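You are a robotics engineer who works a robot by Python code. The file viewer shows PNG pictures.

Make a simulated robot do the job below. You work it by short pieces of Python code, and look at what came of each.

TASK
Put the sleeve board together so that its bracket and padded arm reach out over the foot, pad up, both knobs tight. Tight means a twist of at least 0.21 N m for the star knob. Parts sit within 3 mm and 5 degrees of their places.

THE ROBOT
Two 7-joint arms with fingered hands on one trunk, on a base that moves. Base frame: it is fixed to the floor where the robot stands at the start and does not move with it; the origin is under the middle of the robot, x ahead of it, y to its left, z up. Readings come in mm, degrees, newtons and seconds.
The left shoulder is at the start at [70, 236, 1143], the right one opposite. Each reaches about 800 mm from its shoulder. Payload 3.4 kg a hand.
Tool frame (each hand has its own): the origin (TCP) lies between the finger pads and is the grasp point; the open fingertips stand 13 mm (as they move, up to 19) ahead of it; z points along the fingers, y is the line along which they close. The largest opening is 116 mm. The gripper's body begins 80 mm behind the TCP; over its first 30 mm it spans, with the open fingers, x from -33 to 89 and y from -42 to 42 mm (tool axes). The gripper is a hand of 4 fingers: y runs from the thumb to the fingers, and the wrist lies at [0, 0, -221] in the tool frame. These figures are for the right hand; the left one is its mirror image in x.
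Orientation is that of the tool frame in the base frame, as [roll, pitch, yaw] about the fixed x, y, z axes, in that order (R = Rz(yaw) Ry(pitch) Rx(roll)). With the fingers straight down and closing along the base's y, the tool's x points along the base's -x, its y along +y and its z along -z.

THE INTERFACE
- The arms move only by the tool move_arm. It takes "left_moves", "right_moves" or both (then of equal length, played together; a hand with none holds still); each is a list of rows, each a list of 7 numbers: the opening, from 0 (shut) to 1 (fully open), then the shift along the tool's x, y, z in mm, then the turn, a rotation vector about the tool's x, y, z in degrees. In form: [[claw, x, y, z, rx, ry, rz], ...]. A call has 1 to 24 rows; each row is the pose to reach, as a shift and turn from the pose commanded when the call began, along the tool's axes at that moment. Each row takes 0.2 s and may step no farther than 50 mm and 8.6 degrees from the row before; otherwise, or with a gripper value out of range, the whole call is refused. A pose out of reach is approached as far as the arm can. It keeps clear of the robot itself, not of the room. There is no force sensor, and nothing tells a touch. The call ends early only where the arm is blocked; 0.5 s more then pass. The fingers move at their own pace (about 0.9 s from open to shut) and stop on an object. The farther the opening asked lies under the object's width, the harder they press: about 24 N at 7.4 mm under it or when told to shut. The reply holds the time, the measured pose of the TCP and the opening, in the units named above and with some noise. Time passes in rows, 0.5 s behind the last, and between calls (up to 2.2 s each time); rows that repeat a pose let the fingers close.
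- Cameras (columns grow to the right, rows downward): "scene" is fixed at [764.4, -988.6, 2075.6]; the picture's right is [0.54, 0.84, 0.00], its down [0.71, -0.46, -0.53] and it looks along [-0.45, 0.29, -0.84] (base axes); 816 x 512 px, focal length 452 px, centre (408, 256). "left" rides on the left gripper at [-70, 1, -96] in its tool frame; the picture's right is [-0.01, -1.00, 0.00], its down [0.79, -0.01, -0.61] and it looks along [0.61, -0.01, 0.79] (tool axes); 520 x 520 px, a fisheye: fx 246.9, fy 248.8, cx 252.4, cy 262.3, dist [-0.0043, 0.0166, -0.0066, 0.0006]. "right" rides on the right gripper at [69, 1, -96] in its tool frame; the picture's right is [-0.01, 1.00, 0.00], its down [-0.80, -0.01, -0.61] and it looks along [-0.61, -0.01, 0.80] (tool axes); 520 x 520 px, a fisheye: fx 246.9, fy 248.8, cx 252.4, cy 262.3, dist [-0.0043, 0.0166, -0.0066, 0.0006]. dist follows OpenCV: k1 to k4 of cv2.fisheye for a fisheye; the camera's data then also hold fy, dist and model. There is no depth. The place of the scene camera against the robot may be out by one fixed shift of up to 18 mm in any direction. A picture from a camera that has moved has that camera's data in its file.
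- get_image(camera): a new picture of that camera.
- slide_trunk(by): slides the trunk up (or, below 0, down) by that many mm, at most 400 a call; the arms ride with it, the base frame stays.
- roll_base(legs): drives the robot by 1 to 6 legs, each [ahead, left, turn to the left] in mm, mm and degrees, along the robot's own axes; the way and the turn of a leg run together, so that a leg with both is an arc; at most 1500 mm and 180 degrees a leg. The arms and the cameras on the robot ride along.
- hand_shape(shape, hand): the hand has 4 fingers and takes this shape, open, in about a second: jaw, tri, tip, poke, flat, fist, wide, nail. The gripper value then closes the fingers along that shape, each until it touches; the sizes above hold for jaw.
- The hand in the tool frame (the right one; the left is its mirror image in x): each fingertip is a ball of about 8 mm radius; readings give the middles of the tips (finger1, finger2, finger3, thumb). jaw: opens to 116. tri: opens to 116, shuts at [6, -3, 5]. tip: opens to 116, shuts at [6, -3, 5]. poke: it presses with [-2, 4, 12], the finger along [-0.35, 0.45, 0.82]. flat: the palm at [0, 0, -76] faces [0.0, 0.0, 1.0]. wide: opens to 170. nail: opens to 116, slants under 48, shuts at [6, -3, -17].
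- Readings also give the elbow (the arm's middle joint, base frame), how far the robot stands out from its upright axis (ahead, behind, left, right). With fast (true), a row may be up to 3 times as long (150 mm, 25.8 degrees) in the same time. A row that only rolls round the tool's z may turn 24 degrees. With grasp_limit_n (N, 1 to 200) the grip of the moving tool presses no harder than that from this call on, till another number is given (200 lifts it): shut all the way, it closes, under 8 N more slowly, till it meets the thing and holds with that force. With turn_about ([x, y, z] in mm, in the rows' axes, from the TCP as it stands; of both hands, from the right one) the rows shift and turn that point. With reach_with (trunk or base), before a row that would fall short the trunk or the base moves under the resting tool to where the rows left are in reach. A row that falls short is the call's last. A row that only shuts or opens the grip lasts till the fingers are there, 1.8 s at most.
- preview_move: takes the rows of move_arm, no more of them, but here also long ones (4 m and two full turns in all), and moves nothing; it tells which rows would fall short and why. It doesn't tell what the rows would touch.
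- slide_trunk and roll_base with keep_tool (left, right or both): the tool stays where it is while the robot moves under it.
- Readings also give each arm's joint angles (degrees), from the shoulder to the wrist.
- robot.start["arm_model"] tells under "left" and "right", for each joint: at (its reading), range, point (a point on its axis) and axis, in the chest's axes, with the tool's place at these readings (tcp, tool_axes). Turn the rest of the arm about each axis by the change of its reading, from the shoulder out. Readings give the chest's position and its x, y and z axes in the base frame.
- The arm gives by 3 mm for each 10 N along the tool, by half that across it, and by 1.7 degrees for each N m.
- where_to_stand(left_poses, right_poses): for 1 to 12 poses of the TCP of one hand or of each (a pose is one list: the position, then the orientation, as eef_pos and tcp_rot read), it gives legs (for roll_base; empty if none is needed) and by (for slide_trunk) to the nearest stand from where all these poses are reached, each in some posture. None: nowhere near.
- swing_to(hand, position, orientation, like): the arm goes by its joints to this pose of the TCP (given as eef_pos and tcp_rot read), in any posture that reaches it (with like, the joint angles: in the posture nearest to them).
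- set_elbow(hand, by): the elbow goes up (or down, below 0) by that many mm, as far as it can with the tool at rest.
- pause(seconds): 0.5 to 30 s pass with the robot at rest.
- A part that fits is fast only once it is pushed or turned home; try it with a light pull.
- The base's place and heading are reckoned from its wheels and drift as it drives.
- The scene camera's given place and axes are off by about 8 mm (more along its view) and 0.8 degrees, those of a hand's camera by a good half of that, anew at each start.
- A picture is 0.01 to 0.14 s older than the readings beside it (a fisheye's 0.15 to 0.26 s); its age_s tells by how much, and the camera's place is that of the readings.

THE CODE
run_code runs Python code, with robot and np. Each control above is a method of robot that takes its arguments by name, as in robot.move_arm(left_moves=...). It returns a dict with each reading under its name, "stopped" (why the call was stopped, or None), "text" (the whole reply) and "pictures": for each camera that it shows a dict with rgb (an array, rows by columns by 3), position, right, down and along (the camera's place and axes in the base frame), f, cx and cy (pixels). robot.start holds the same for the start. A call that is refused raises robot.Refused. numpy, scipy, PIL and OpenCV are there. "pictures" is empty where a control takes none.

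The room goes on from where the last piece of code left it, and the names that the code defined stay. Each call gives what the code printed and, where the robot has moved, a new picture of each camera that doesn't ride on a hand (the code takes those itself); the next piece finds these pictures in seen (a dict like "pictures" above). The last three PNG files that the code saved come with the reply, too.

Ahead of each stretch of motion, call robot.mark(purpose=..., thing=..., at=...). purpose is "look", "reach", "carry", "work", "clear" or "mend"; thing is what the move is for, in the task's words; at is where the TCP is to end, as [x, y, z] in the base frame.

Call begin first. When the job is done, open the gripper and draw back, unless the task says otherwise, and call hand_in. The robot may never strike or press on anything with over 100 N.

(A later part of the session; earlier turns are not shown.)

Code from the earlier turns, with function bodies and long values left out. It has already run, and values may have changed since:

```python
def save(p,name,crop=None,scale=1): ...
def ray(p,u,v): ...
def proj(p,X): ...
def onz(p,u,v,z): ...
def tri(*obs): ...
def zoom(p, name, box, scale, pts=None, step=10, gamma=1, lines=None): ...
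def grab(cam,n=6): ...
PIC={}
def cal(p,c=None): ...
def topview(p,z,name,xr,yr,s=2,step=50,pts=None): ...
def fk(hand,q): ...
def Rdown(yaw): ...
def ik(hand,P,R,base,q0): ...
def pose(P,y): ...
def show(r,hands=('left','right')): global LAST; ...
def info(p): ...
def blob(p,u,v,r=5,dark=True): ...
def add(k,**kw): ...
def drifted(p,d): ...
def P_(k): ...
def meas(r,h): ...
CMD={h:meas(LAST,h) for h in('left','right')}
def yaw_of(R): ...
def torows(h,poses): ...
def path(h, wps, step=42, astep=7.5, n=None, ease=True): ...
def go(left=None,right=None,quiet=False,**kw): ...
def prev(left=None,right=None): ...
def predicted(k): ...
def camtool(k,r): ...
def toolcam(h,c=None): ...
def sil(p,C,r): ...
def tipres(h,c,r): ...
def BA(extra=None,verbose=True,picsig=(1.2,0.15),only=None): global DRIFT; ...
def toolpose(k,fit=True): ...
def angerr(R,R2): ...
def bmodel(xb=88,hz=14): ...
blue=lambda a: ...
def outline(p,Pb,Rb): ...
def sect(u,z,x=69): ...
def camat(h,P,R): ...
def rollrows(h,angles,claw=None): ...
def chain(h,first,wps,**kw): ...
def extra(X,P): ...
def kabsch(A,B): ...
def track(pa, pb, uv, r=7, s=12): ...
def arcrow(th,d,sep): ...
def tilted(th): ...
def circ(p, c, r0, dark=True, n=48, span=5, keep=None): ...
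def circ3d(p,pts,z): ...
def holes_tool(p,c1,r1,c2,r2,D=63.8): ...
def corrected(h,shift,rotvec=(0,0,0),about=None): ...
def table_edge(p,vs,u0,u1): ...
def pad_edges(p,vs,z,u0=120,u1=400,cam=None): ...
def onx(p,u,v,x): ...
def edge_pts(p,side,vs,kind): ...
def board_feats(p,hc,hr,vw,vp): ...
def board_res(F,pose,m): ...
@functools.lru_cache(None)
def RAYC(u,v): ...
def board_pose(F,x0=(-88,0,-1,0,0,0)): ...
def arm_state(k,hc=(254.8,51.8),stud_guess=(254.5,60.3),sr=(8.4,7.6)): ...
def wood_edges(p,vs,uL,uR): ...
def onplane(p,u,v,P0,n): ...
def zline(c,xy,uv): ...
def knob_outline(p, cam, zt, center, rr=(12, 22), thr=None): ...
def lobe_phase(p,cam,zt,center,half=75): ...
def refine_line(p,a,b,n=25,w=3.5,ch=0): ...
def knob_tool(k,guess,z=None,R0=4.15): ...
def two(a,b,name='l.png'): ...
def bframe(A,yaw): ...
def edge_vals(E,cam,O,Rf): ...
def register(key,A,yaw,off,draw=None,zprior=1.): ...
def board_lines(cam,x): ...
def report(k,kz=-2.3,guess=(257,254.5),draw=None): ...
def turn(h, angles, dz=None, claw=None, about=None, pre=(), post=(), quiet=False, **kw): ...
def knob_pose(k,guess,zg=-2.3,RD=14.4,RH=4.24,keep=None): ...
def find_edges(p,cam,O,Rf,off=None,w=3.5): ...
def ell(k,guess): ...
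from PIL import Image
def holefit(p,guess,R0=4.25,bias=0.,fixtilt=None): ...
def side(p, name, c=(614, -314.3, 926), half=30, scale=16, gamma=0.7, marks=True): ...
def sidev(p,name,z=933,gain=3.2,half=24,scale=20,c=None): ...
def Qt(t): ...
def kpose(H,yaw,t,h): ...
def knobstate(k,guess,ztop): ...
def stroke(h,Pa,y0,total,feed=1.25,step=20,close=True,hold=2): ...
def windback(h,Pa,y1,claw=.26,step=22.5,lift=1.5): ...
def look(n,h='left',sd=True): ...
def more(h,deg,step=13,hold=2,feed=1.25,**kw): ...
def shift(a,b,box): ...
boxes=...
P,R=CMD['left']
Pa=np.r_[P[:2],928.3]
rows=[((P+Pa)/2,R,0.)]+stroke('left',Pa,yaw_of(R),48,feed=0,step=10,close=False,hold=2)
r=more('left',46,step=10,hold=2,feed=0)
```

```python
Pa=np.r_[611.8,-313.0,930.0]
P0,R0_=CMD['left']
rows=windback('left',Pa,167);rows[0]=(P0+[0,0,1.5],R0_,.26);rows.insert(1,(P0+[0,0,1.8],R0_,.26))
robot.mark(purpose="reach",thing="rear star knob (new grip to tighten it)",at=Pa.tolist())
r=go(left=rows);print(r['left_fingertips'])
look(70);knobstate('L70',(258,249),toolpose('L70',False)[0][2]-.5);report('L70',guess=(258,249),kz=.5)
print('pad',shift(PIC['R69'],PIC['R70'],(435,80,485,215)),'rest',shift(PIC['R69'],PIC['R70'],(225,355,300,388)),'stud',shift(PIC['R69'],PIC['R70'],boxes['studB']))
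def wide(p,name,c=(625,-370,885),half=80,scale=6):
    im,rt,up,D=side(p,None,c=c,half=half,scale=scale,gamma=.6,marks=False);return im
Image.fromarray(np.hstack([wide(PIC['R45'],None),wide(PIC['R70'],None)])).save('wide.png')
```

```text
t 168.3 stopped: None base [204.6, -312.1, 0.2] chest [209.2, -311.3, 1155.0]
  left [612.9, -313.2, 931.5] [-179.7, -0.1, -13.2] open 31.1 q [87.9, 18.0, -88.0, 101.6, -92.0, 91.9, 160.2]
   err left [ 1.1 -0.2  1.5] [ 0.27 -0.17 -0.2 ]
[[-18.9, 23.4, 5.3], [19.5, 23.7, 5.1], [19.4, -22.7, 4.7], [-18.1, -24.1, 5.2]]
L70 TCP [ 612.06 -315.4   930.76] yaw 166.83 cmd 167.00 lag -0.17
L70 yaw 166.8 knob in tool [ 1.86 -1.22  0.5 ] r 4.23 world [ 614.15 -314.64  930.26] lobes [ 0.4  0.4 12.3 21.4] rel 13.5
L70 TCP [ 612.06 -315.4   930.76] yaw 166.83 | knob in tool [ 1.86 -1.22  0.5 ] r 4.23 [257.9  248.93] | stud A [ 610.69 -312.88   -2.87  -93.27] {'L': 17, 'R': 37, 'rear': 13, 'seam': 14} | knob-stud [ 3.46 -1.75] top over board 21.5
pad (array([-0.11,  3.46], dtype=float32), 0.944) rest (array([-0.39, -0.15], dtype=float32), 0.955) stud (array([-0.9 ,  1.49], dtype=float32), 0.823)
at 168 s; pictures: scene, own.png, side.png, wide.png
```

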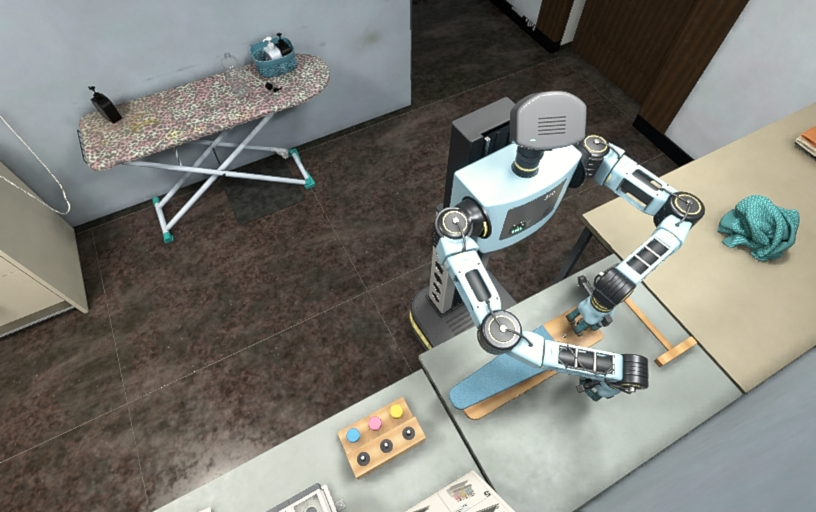

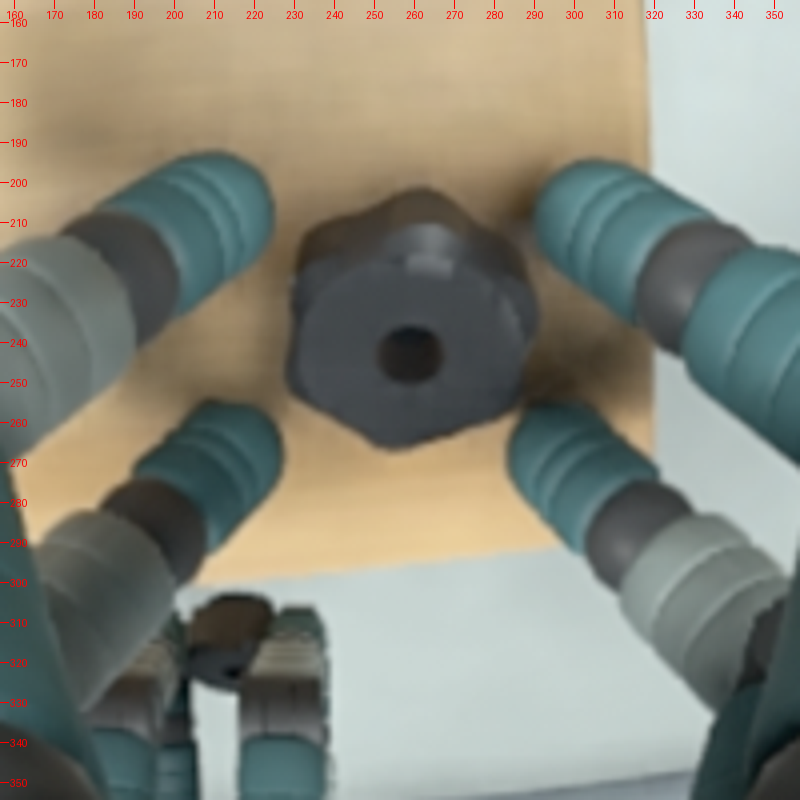

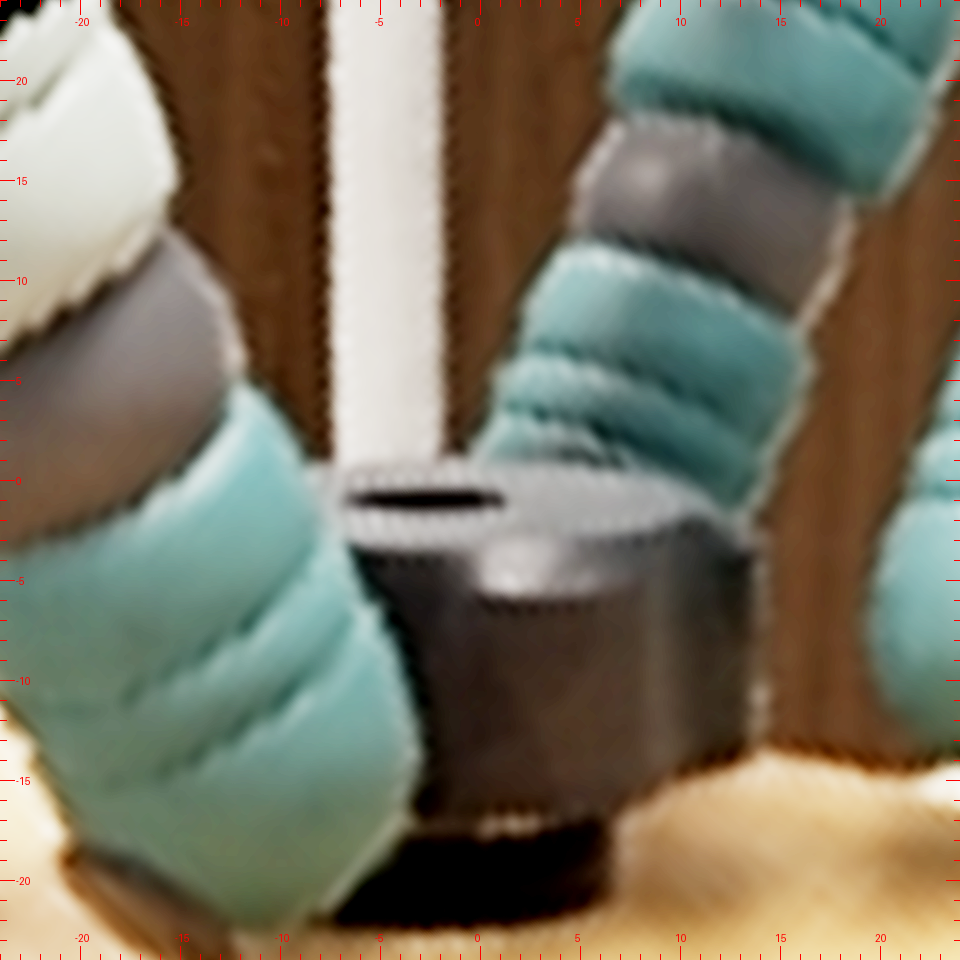

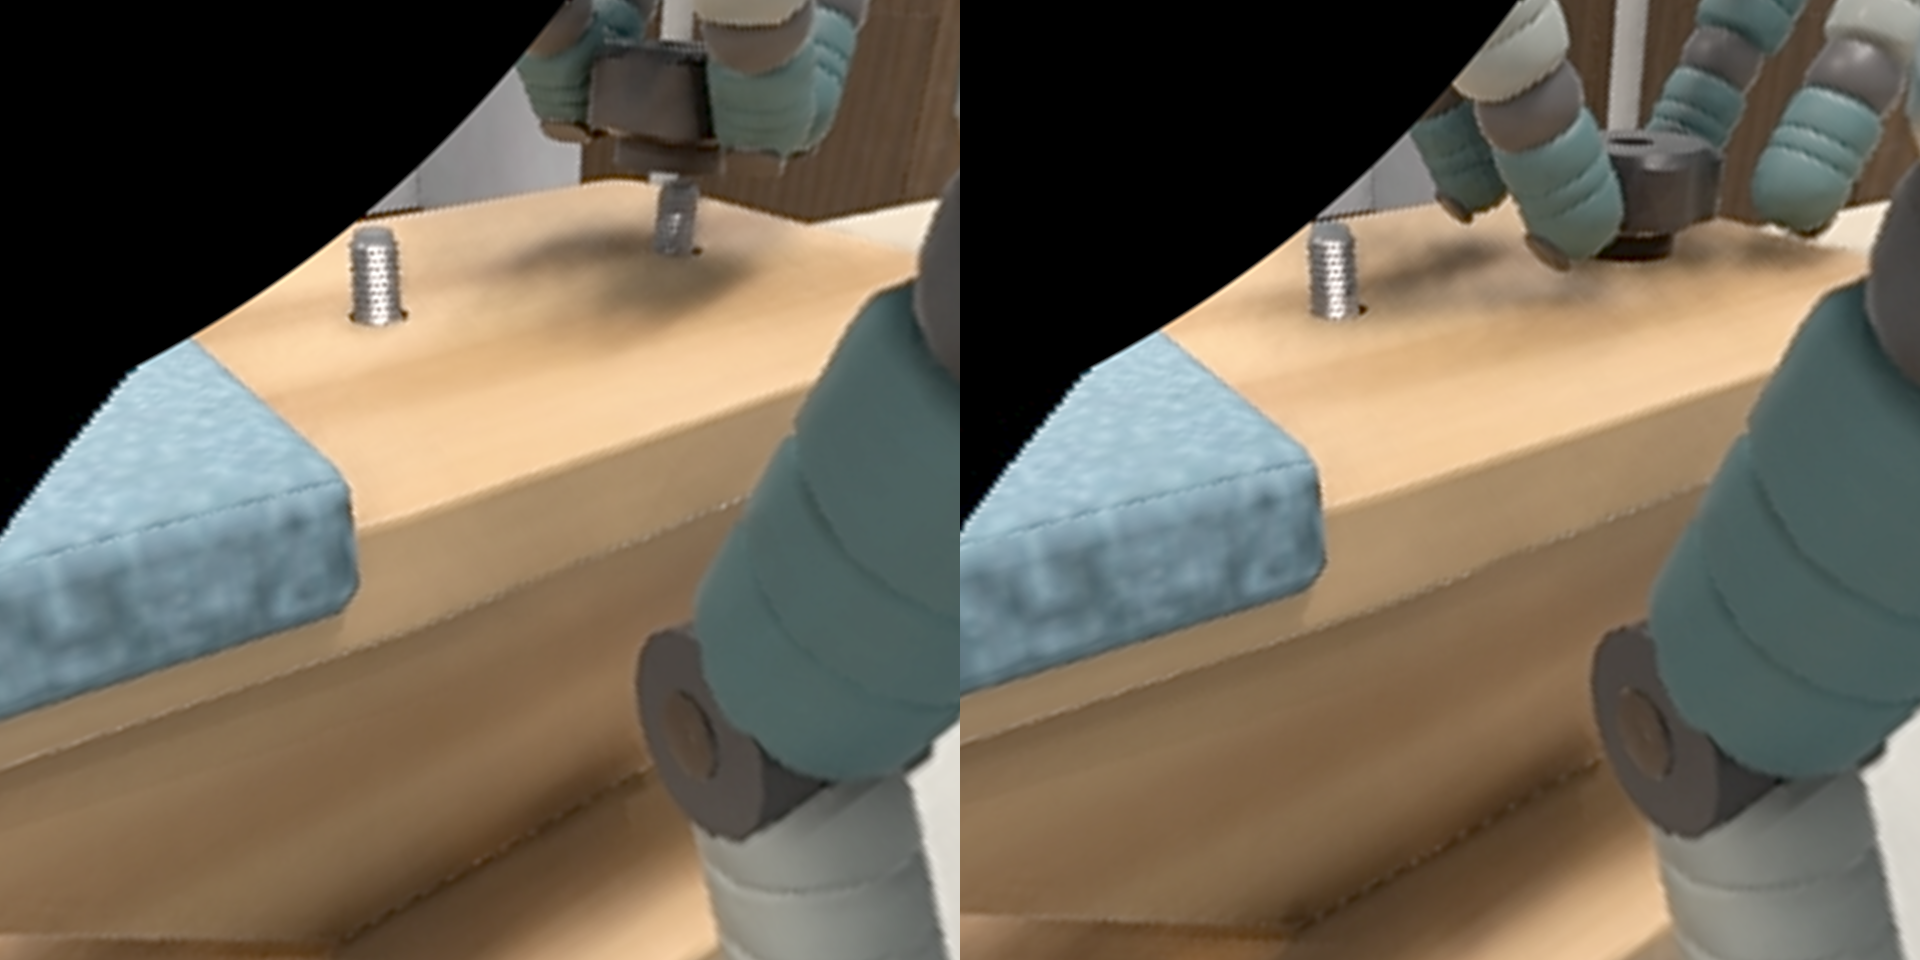

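```python
print(holefit(PIC['L70'],(259,243)))
P,R=toolpose('L70',False)
for zt in (929.2,930):
    knobstate('L70',(259,243),zt)
PIC['S70']=grab('scene',10)
print([k for k in PIC if k[0]=='S'])
zoom(PIC['S70'],'s70.png',(435,290,625,430),7)
```

```text
(array([ 1.  , -2.19,  4.93,  4.85,  0.65]), 0.073)
L70 yaw 166.8 knob in tool [-1.17 -2.09  1.56] r 4.24 world [ 611.4 -313.1  929.2] lobes [49.9  0.6 15.2 21.6] rel 3.1
L70 yaw 166.8 knob in tool [-1.68 -2.06  0.76] r 4.21 world [ 610.89 -313.01  930.  ] lobes [50.1  0.7 15.2 21.6] rel 3.3
['S0', 'S1', 'S6', 'S19', 'S70']
at 168 s; pictures: s70.png
```

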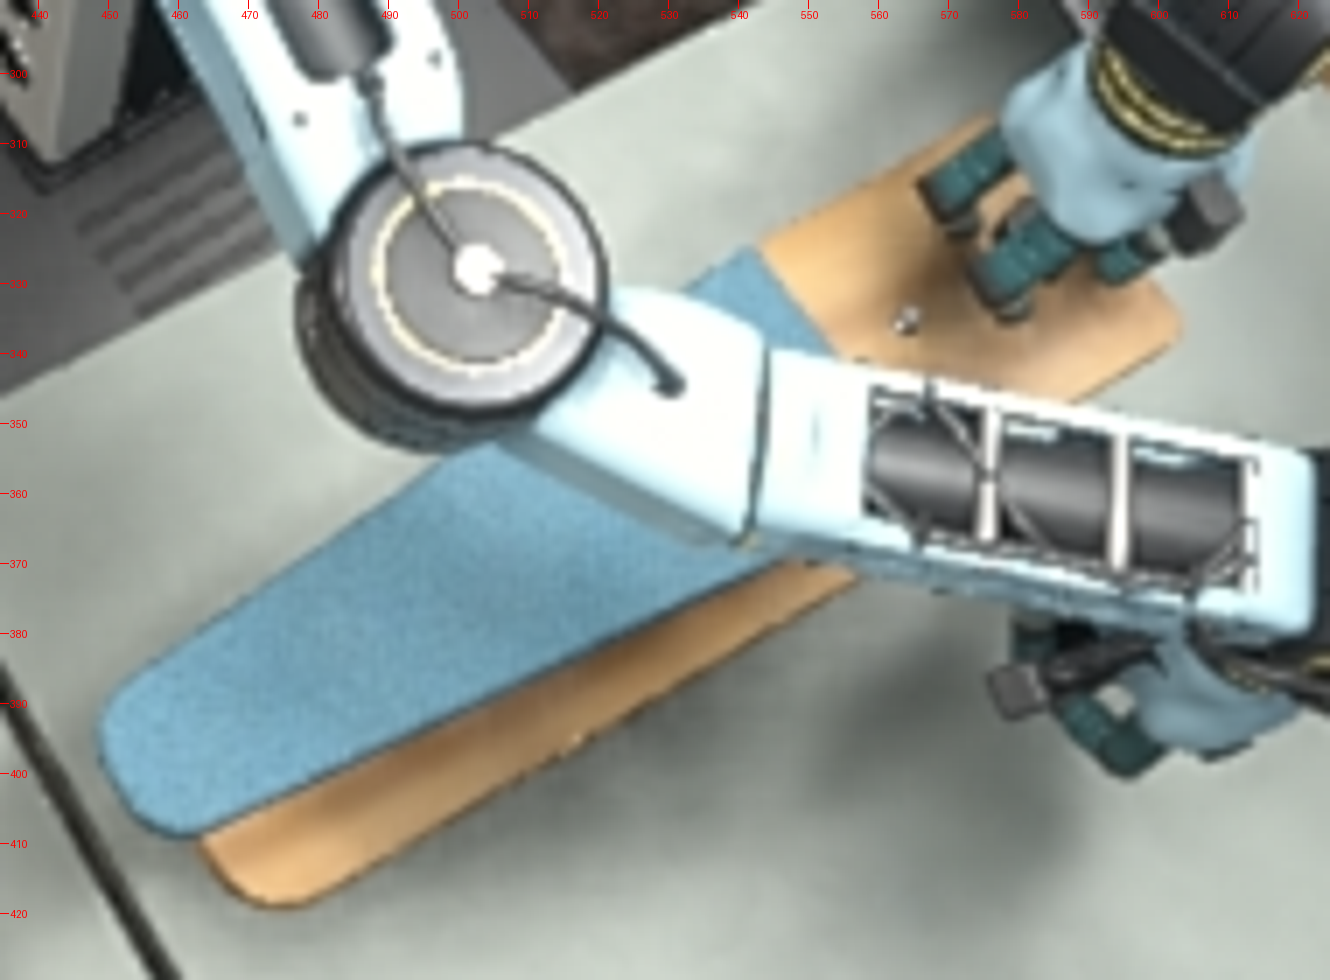

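```python
Pa=np.r_[609.7,-311.3,928.3]
robot.mark(purpose="work",thing="rear star knob (tighten it)",at=Pa.tolist())
rows=[(Pa,Rdown(163),.26),(Pa,Rdown(163),.26),(Pa,Rdown(163),0.)]+stroke('left',Pa-[0,0,1.8],163,125,step=14,close=False,hold=2)
r=go(left=rows,grasp_limit_n=18);print(r['left_fingertips'])
look(71);report('L71')
def moved(a,b):
    for n in('pad','rest','studB'):
        try: print(n,shift(PIC[a],PIC[b],boxes[n])[0],end=' ')
        except Exception: print(n,'?',end=' ')
    print()
moved('R70','R71')
```

```text
t 172.4 stopped: None base [204.6, -312.1, 0.2] chest [208.3, -312.6, 1153.6]
  left [610.5, -311.6, 926.9] [180.0, 0.0, -142.0] open 9.5 q [88.0, 18.6, -89.0, 102.2, -91.9, 90.7, 31.4]
   err left [ 0.8 -0.3  0.8] [-0. -0.  0.]
[[-19.4, 9.3, 3.2], [18.2, 8.2, 3.3], [19.0, -10.1, 4.5], [-19.9, -7.1, 2.2]]
L71 TCP [ 609.86 -312.96  925.79] yaw 37.91 cmd 38.00 lag -0.09
L71 TCP [ 609.86 -312.96  925.79] yaw 37.91 | knob in tool [ 2.25 -1.27 -2.3 ] r 4.20 [257.15 254.34] | stud A [ 609.98 -313.98   -1.37  -95.02] {'L': 37, 'R': 26, 'rear': 16, 'seam': 7} | knob-stud [-1.11 -1.37] top over board 17.9
pad [-0.52  0.79] rest [-0.31 -0.02] studB [-0.94  0.72]
at 172 s; pictures: scene, own.png, side.png
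```

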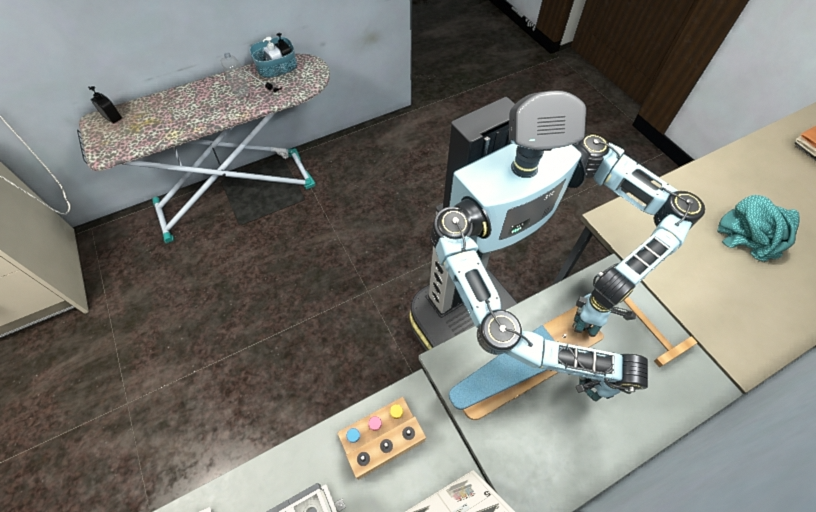

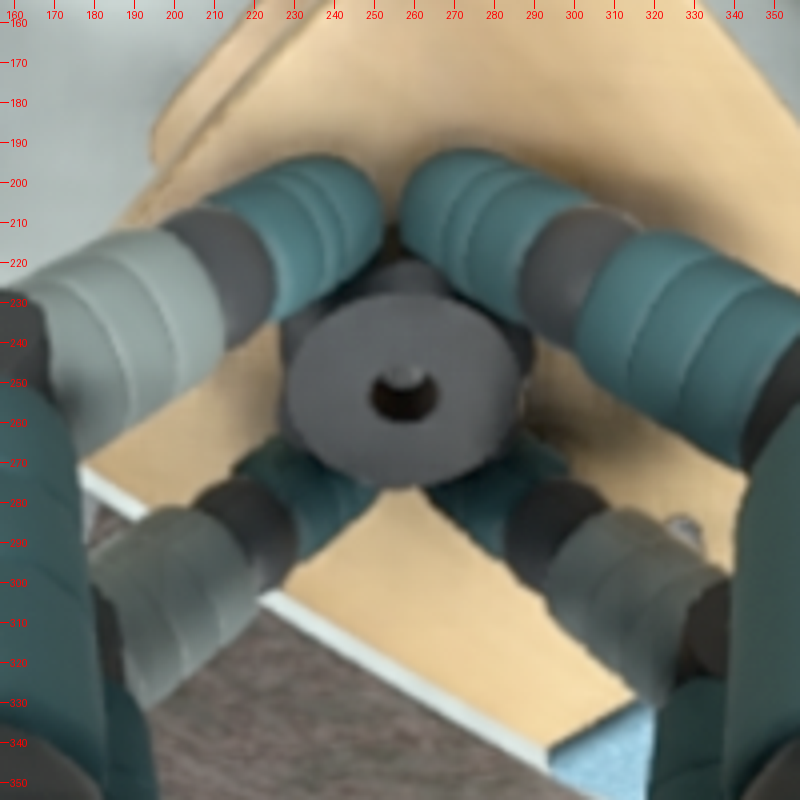

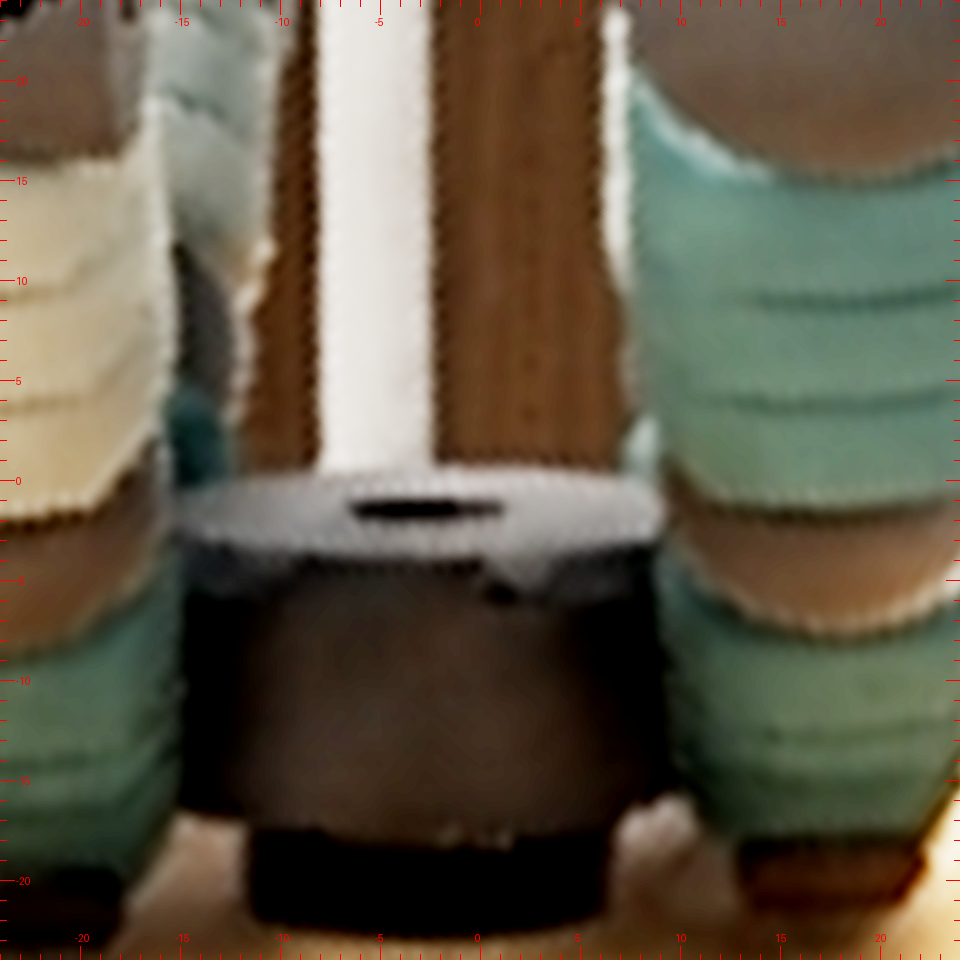

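```python
robot.mark(purpose="work",thing="rear star knob (tighten it)",at=CMD['left'][0].tolist())
r=more('left',88,step=15,hold=2,feed=0)
look(72);report('L72');moved('R71','R72')
PIC['S72']=grab('scene',10)
```

```text
t 174.9 stopped: None base [204.6, -312.1, 0.2] chest [211.4, -310.3, 1153.4]
  left [610.1, -311.6, 925.3] [179.8, 0.0, 130.0] open 9.4 q [88.5, 18.6, -89.4, 102.4, -91.8, 90.6, -56.3]
   err left [ 0.4 -0.3 -0.8] [ 0.13 -0.15  0.  ]
[[-18.7, 10.2, 4.2], [18.2, 8.2, 3.3], [19.0, -10.1, 4.5], [-19.7, -8.4, 1.8]]
L72 TCP [ 611.   -313.21  925.36] yaw -50.03 cmd -50.00 lag -0.03
L72 TCP [ 611.   -313.21  925.36] yaw -50.03 | knob in tool [ 2.96 -1.65 -2.3 ] r 3.56 [257.55 254.55] | stud A [ 609.23 -313.72   -1.74  -94.27] {'L': 37, 'R': 7, 'seam': 33} | knob-stud [-1.4  1.7] top over board 17.8
pad [ 1.08 -0.02] rest [0.4  0.07] studB [ 0.57 -0.72]
at 175 s; pictures: scene, own.png, side.png
```

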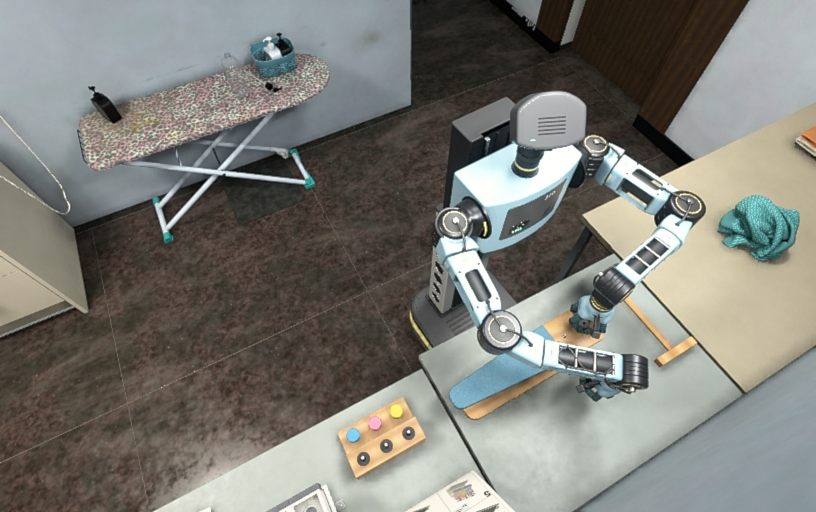

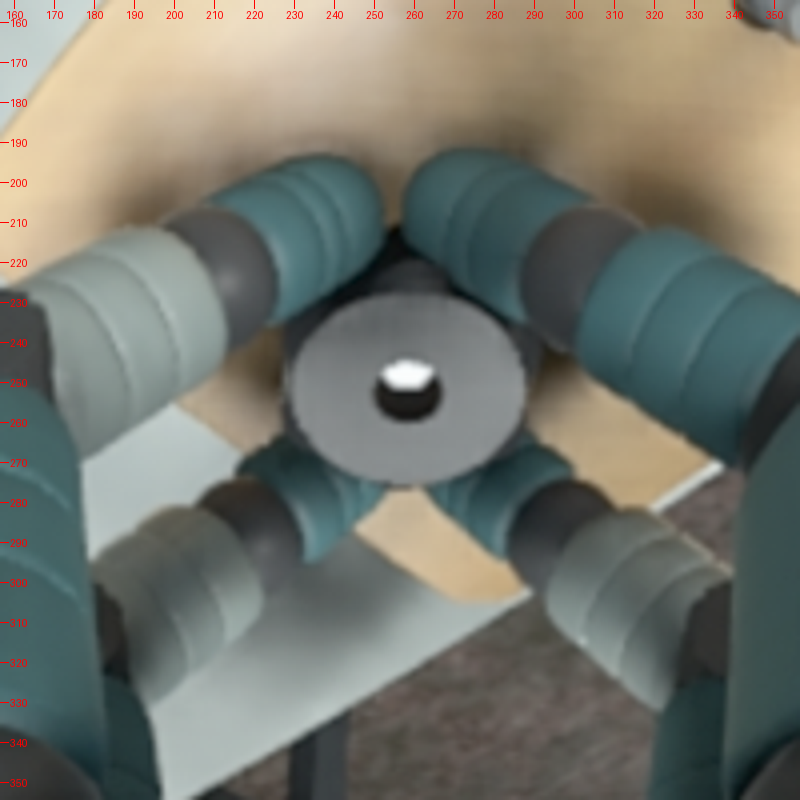

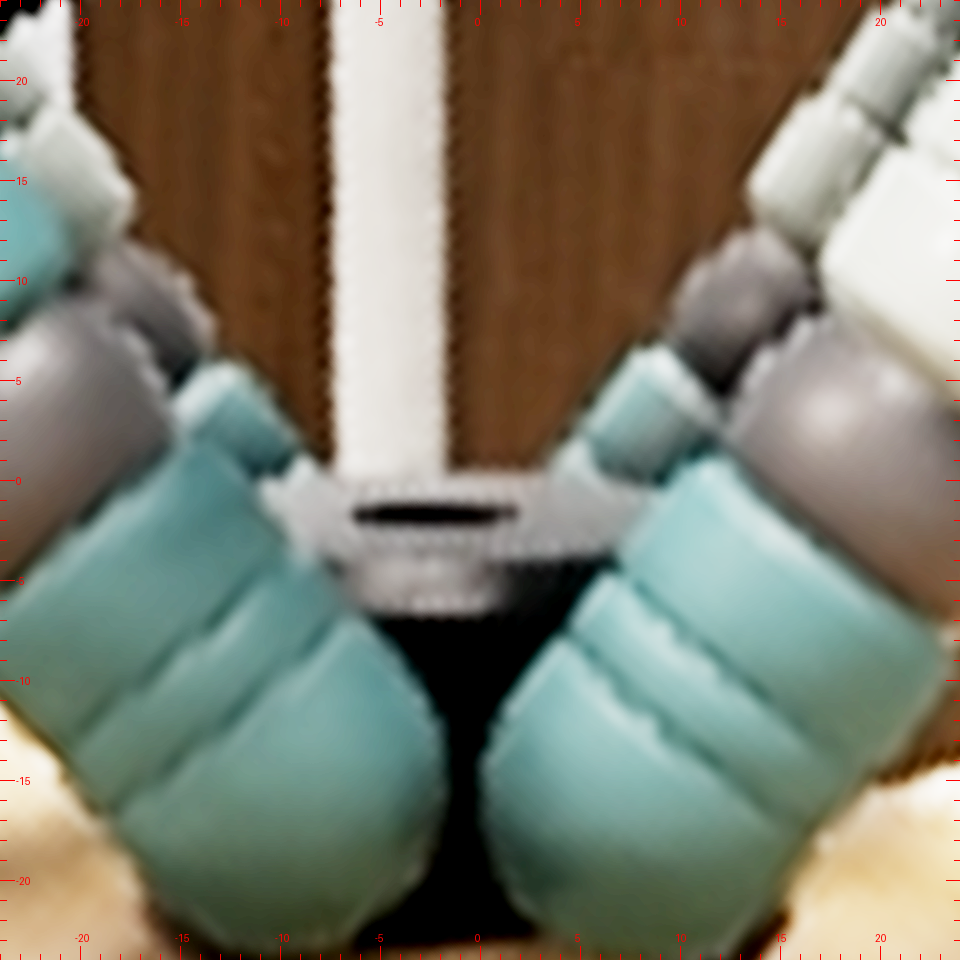

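```python
robot.mark(purpose="work",thing="rear star knob (tighten it)",at=CMD['left'][0].tolist())
r=more('left',94,step=15,hold=2,feed=0)
look(73);report('L73');moved('R72','R73')
PIC['S73']=grab('scene',10)
for a,b in(('S70','S72'),('S72','S73')): print('nose',shift(PIC[a],PIC[b],(443,375,462,404)),'foot nose',shift(PIC[a],PIC[b],(464,410,484,424)))
```

```text
t 177.2 stopped: None base [204.7, -312.2, 0.2] chest [211.7, -310.1, 1153.7]
  left [612.9, -313.7, 924.9] [179.7, -0.1, 36.3] open 7.3 q [88.7, 18.6, -89.6, 102.3, -91.5, 90.1, -150.0]
   err left [ 3.2 -2.4 -1.2] [-0.18 -0.26  0.3 ]
[[-18.7, 10.2, 4.2], [19.2, 5.2, 2.3], [19.3, -9.1, 2.5], [-20.6, -5.5, 0.3]]
L73 TCP [ 611.62 -314.6   925.2 ] yaw -143.68 cmd -144.00 lag 0.32
L73 TCP [ 611.62 -314.6   925.2 ] yaw -143.68 | knob in tool [ 2.67 -1.29 -2.3 ] r 3.39 [257.58 254.34] | stud A [ 609.68 -312.22   -2.37  -94.24] {'L': 14, 'R': 37, 'rear': 11, 'seam': 33} | knob-stud [3.31 0.25] top over board 18.3
pad [2.17 1.33] rest [0.44 0.05] studB [1.1  0.17] 
nose (array([0.08, 0.  ], dtype=float32), 0.985) foot nose (array([0.05, 0.  ], dtype=float32), 0.997)
nose (array([0.14, 0.73], dtype=float32), 0.938) foot nose (array([ 0.02, -0.09], dtype=float32), 0.989)
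at 177 s; pictures: scene, own.png, side.png
```

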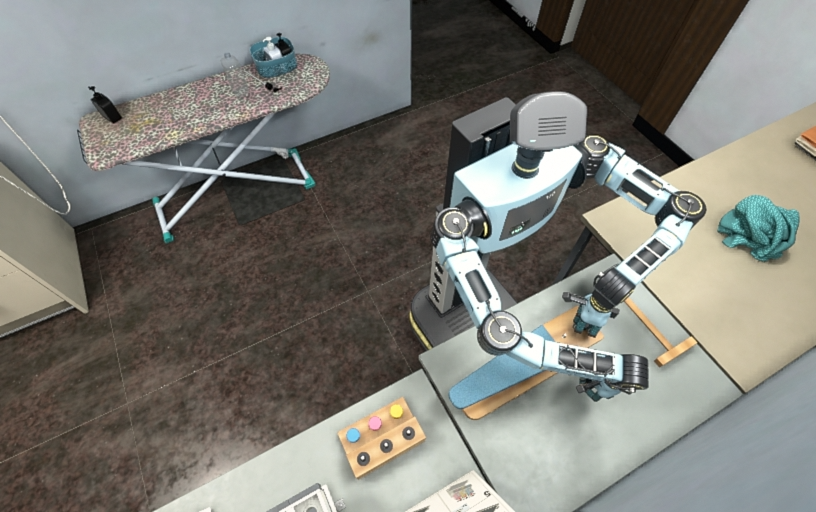

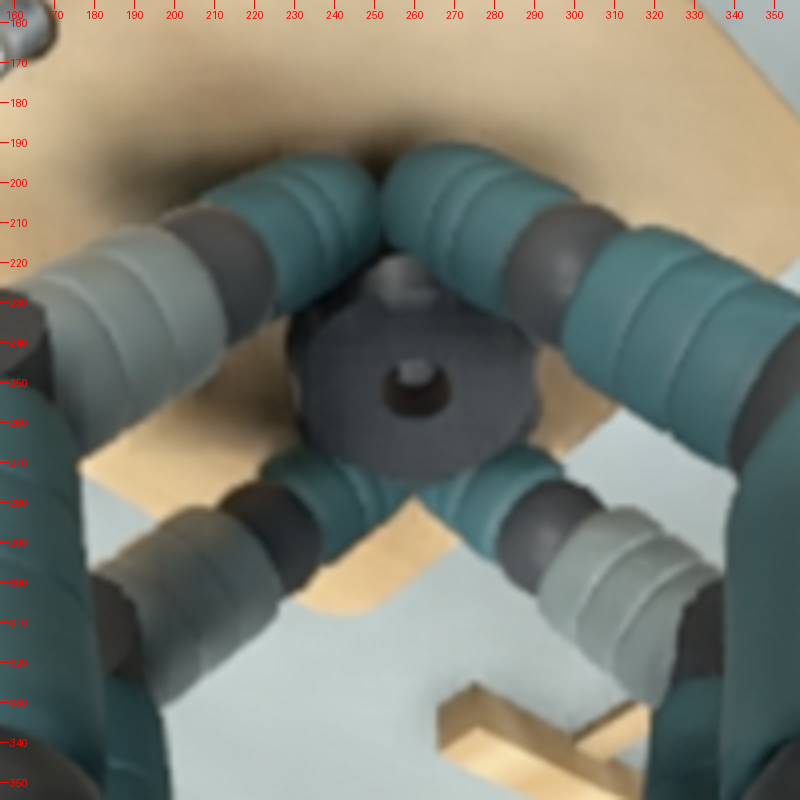

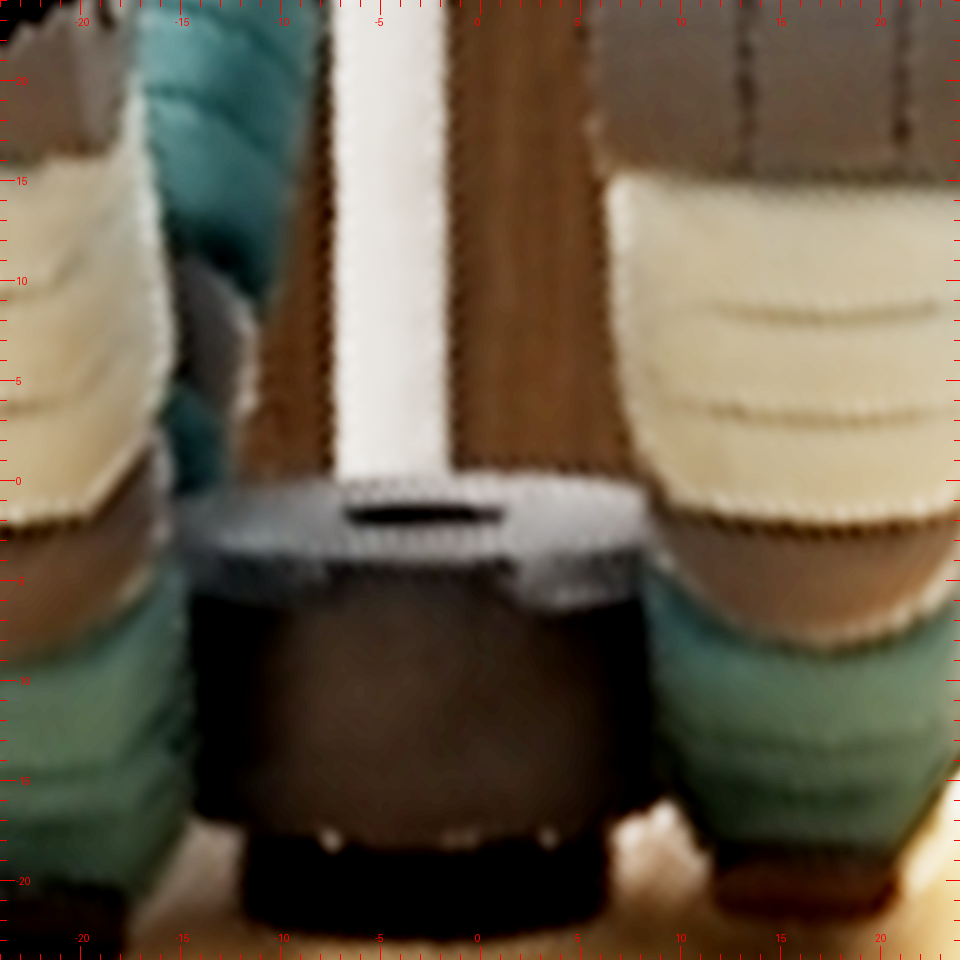

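```python
robot.mark(purpose="work",thing="rear star knob (tighten it)",at=CMD['left'][0].tolist())
r=more('left',18,step=5,hold=2,feed=0)
look(74);report('L74');moved('R73','R74')
```

```text
t 178.6 stopped: None base [204.6, -312.1, 0.2] chest [211.5, -310.5, 1153.7]
  left [613.0, -314.2, 924.8] [179.6, -0.3, 18.5] open 6.6 q [88.7, 18.8, -89.6, 102.5, -91.7, 89.8, -167.9]
   err left [ 3.3 -2.9 -1.3] [-0.29 -0.41  0.5 ]
[[-18.7, 10.2, 4.2], [18.8, 3.8, 1.6], [19.3, -9.1, 2.5], [-21.2, -4.9, 0.9]]
L74 TCP [ 610.89 -315.5   925.61] yaw -161.54 cmd -162.00 lag 0.46
L74 TCP [ 610.89 -315.5   925.61] yaw -161.54 | knob in tool [ 1.88 -1.95 -2.3 ] r 4.21 [257.81 253.77] | stud A [ 609.77 -313.09   -2.05  -94.17] {'L': 11, 'R': 37, 'rear': 9, 'seam': 33} | knob-stud [2.27 0.06] top over board 18.3
pad [-0.51 -0.08] rest [-0.13 -0.04] studB [-0.34  0.53]
at 179 s; pictures: scene, own.png, side.png
```

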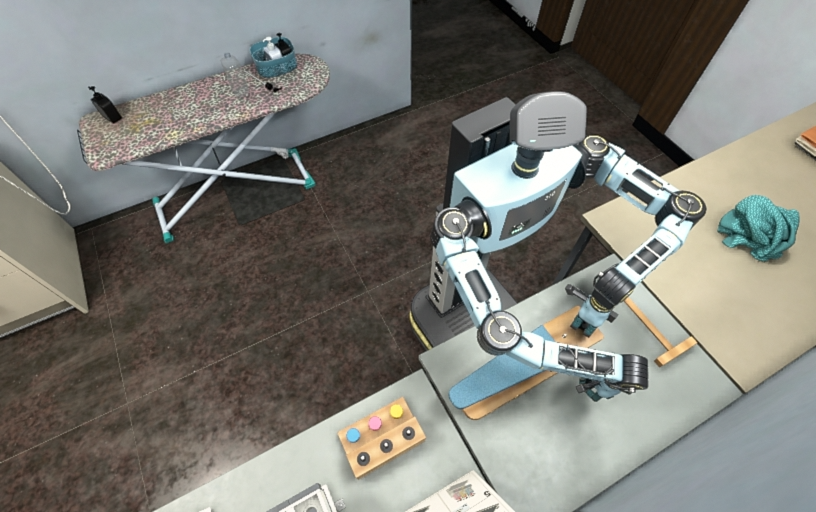

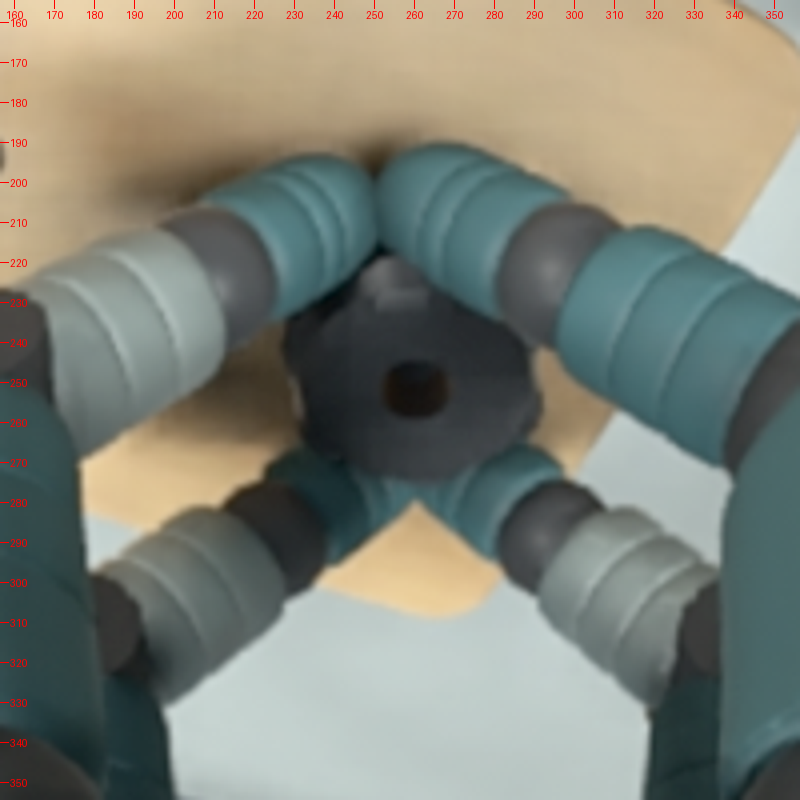

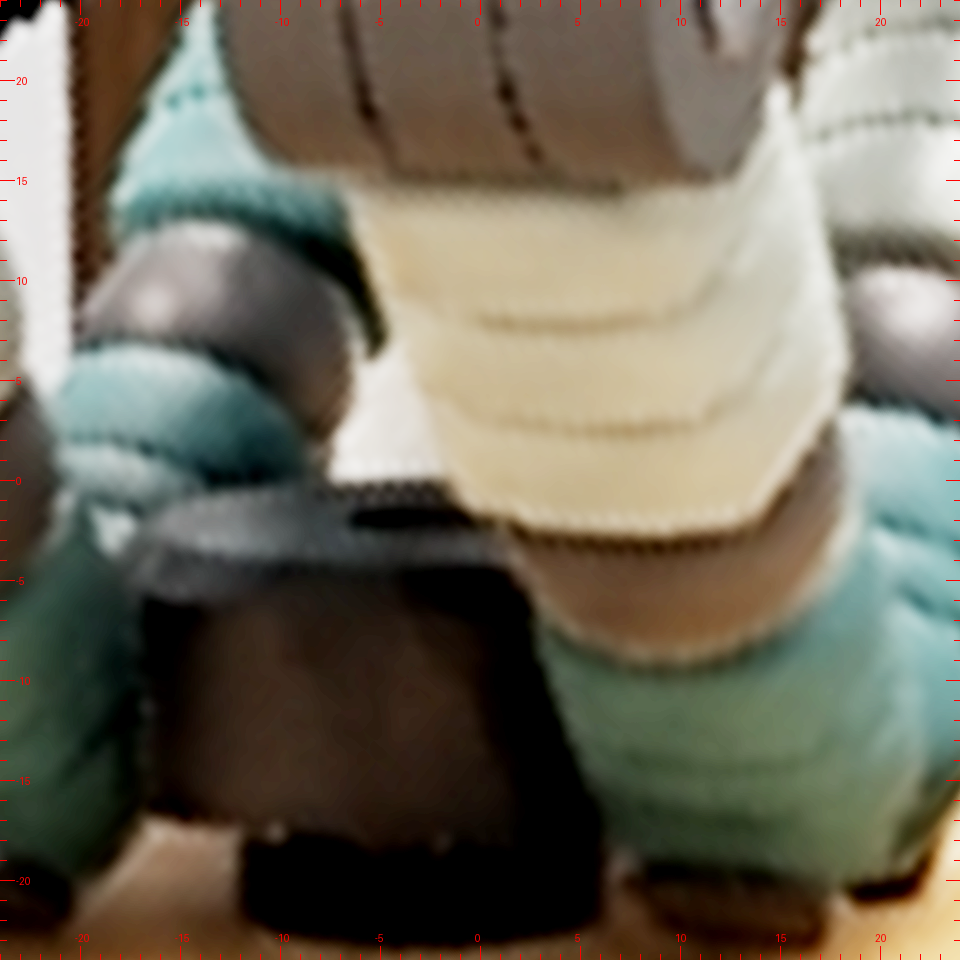

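```python
Pa=np.r_[609.7,-311.3,928.0]
P0,R0_=CMD['left']
rows=windback('left',Pa,26);rows[0]=(P0+[0,0,1.8],R0_,.26);rows.insert(1,(P0+[0,0,2.2],R0_,.26))
robot.mark(purpose="reach",thing="rear star knob (new grip to tighten it)",at=Pa.tolist())
r=go(left=rows);print(r['left_fingertips'])
look(75);moved('R74','R75')
knobstate('L75',(258,249),928.3)
```

```text
t 181.6 stopped: None base [204.6, -312.1, 0.2] chest [209.6, -310.2, 1160.1]
  left [613.5, -311.8, 927.1] [-179.9, -0.2, -153.8] open 31.1 q [87.4, 18.6, -89.1, 101.8, -92.5, 90.4, 19.3]
   err left [ 3.8 -0.5 -0.9] [-0.18  0.14  0.2 ]
[[-19.3, 23.2, 5.2], [19.6, 22.7, 4.1], [18.5, -23.2, 3.8], [-17.6, -23.0, 4.5]]
L75 TCP [ 612.   -312.43  926.72] yaw 26.21 cmd 26.00 lag 0.21
pad [-1.31 -1.32] rest [-0.34  0.  ] studB [-0.63 -0.72] 
L75 yaw 26.2 knob in tool [ 0.39 -1.2  -1.58] r 4.67 world [ 612.19 -313.67  928.3 ] lobes [24.3  0.8 14.5 20.7] rel -1.9
at 182 s; pictures: scene, own.png, side.png
```

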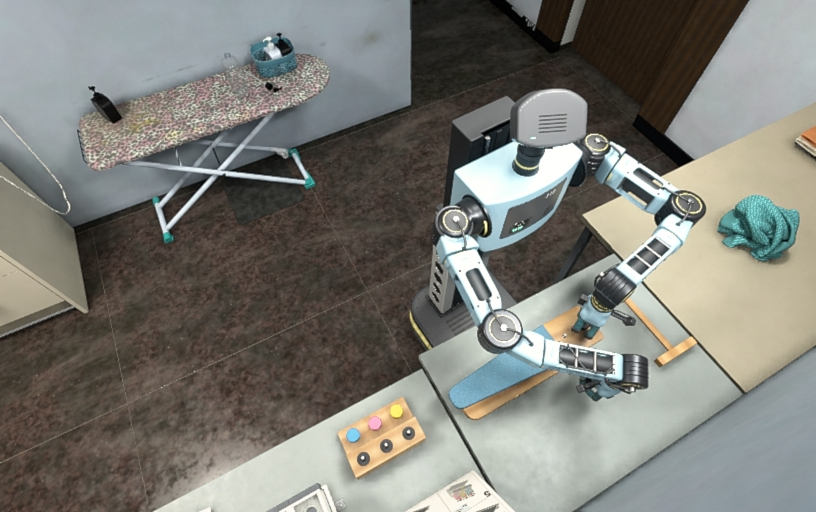

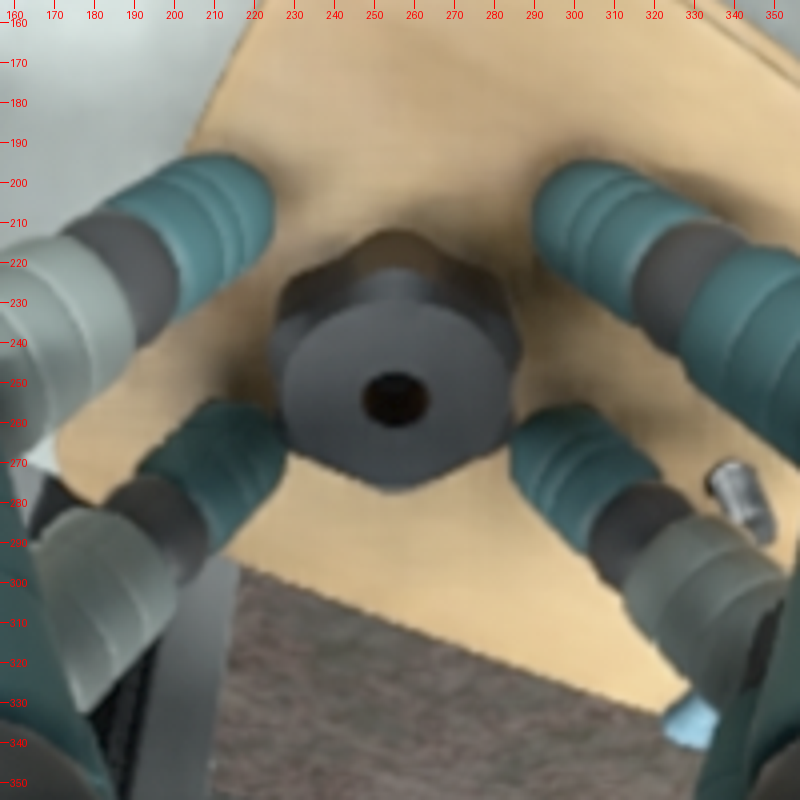

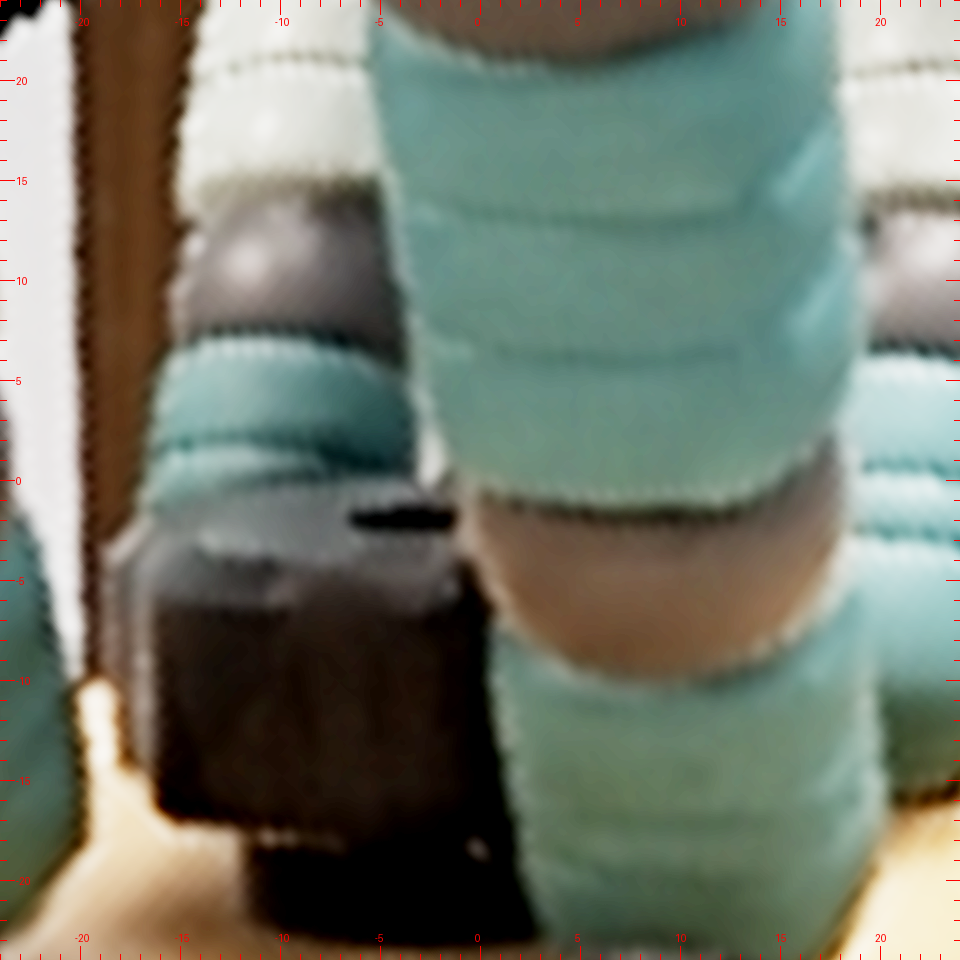

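```python
knobstate('L75',(255.5,254),928.3)
Pa=np.r_[608.4,-311.6,929.0]
robot.mark(purpose="work",thing="rear star knob (tighten it)",at=Pa.tolist())
rows=[(Pa,Rdown(26),.26),(Pa,Rdown(26),.26),(Pa,Rdown(26),0.)]+stroke('left',Pa-[0,0,2],26,40,feed=0,step=8,close=False,hold=2)
r=go(left=rows,grasp_limit_n=24);print(r['left_fingertips'])
look(76);moved('R75','R76');report('L76')
```

```text
L75 yaw 26.2 knob in tool [ 3.38 -0.24 -1.58] r 4.26 world [ 609.08 -314.13  928.31] lobes [27.7  0.9 15.5 18.7] rel 1.5
t 184.6 stopped: None base [204.6, -312.1, 0.2] chest [210.8, -308.6, 1159.5]
  left [610.1, -311.2, 925.2] [179.8, 0.1, 166.6] open 8.4 q [87.6, 18.6, -89.7, 102.6, -92.7, 90.3, -19.6]
   err left [ 1.7  0.4 -1.8] [ 0.17 -0.14  0.6 ]
[[-18.9, 11.4, 2.8], [19.8, -1.3, 0.1], [19.0, -6.0, 2.2], [-22.1, -3.9, 0.3]]
L76 TCP [ 610.74 -311.08  925.69] yaw -13.28 cmd -14.00 lag 0.72
pad [-0.  -4.2] rest [ 0.12 -0.13] studB [ 0.85 -1.79] 
L76 TCP [ 610.74 -311.08  925.69] yaw -13.28 | knob in tool [ 2.97 -1.43 -2.3 ] r 3.72 [257.33 254.59] | stud A [ 610.6  -314.47   -0.88  -94.76] {'L': 37, 'R': 5, 'rear': 14, 'seam': 32} | knob-stud [-3.09  2.67] top over board 17.3
at 185 s; pictures: scene, own.png, side.png
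```

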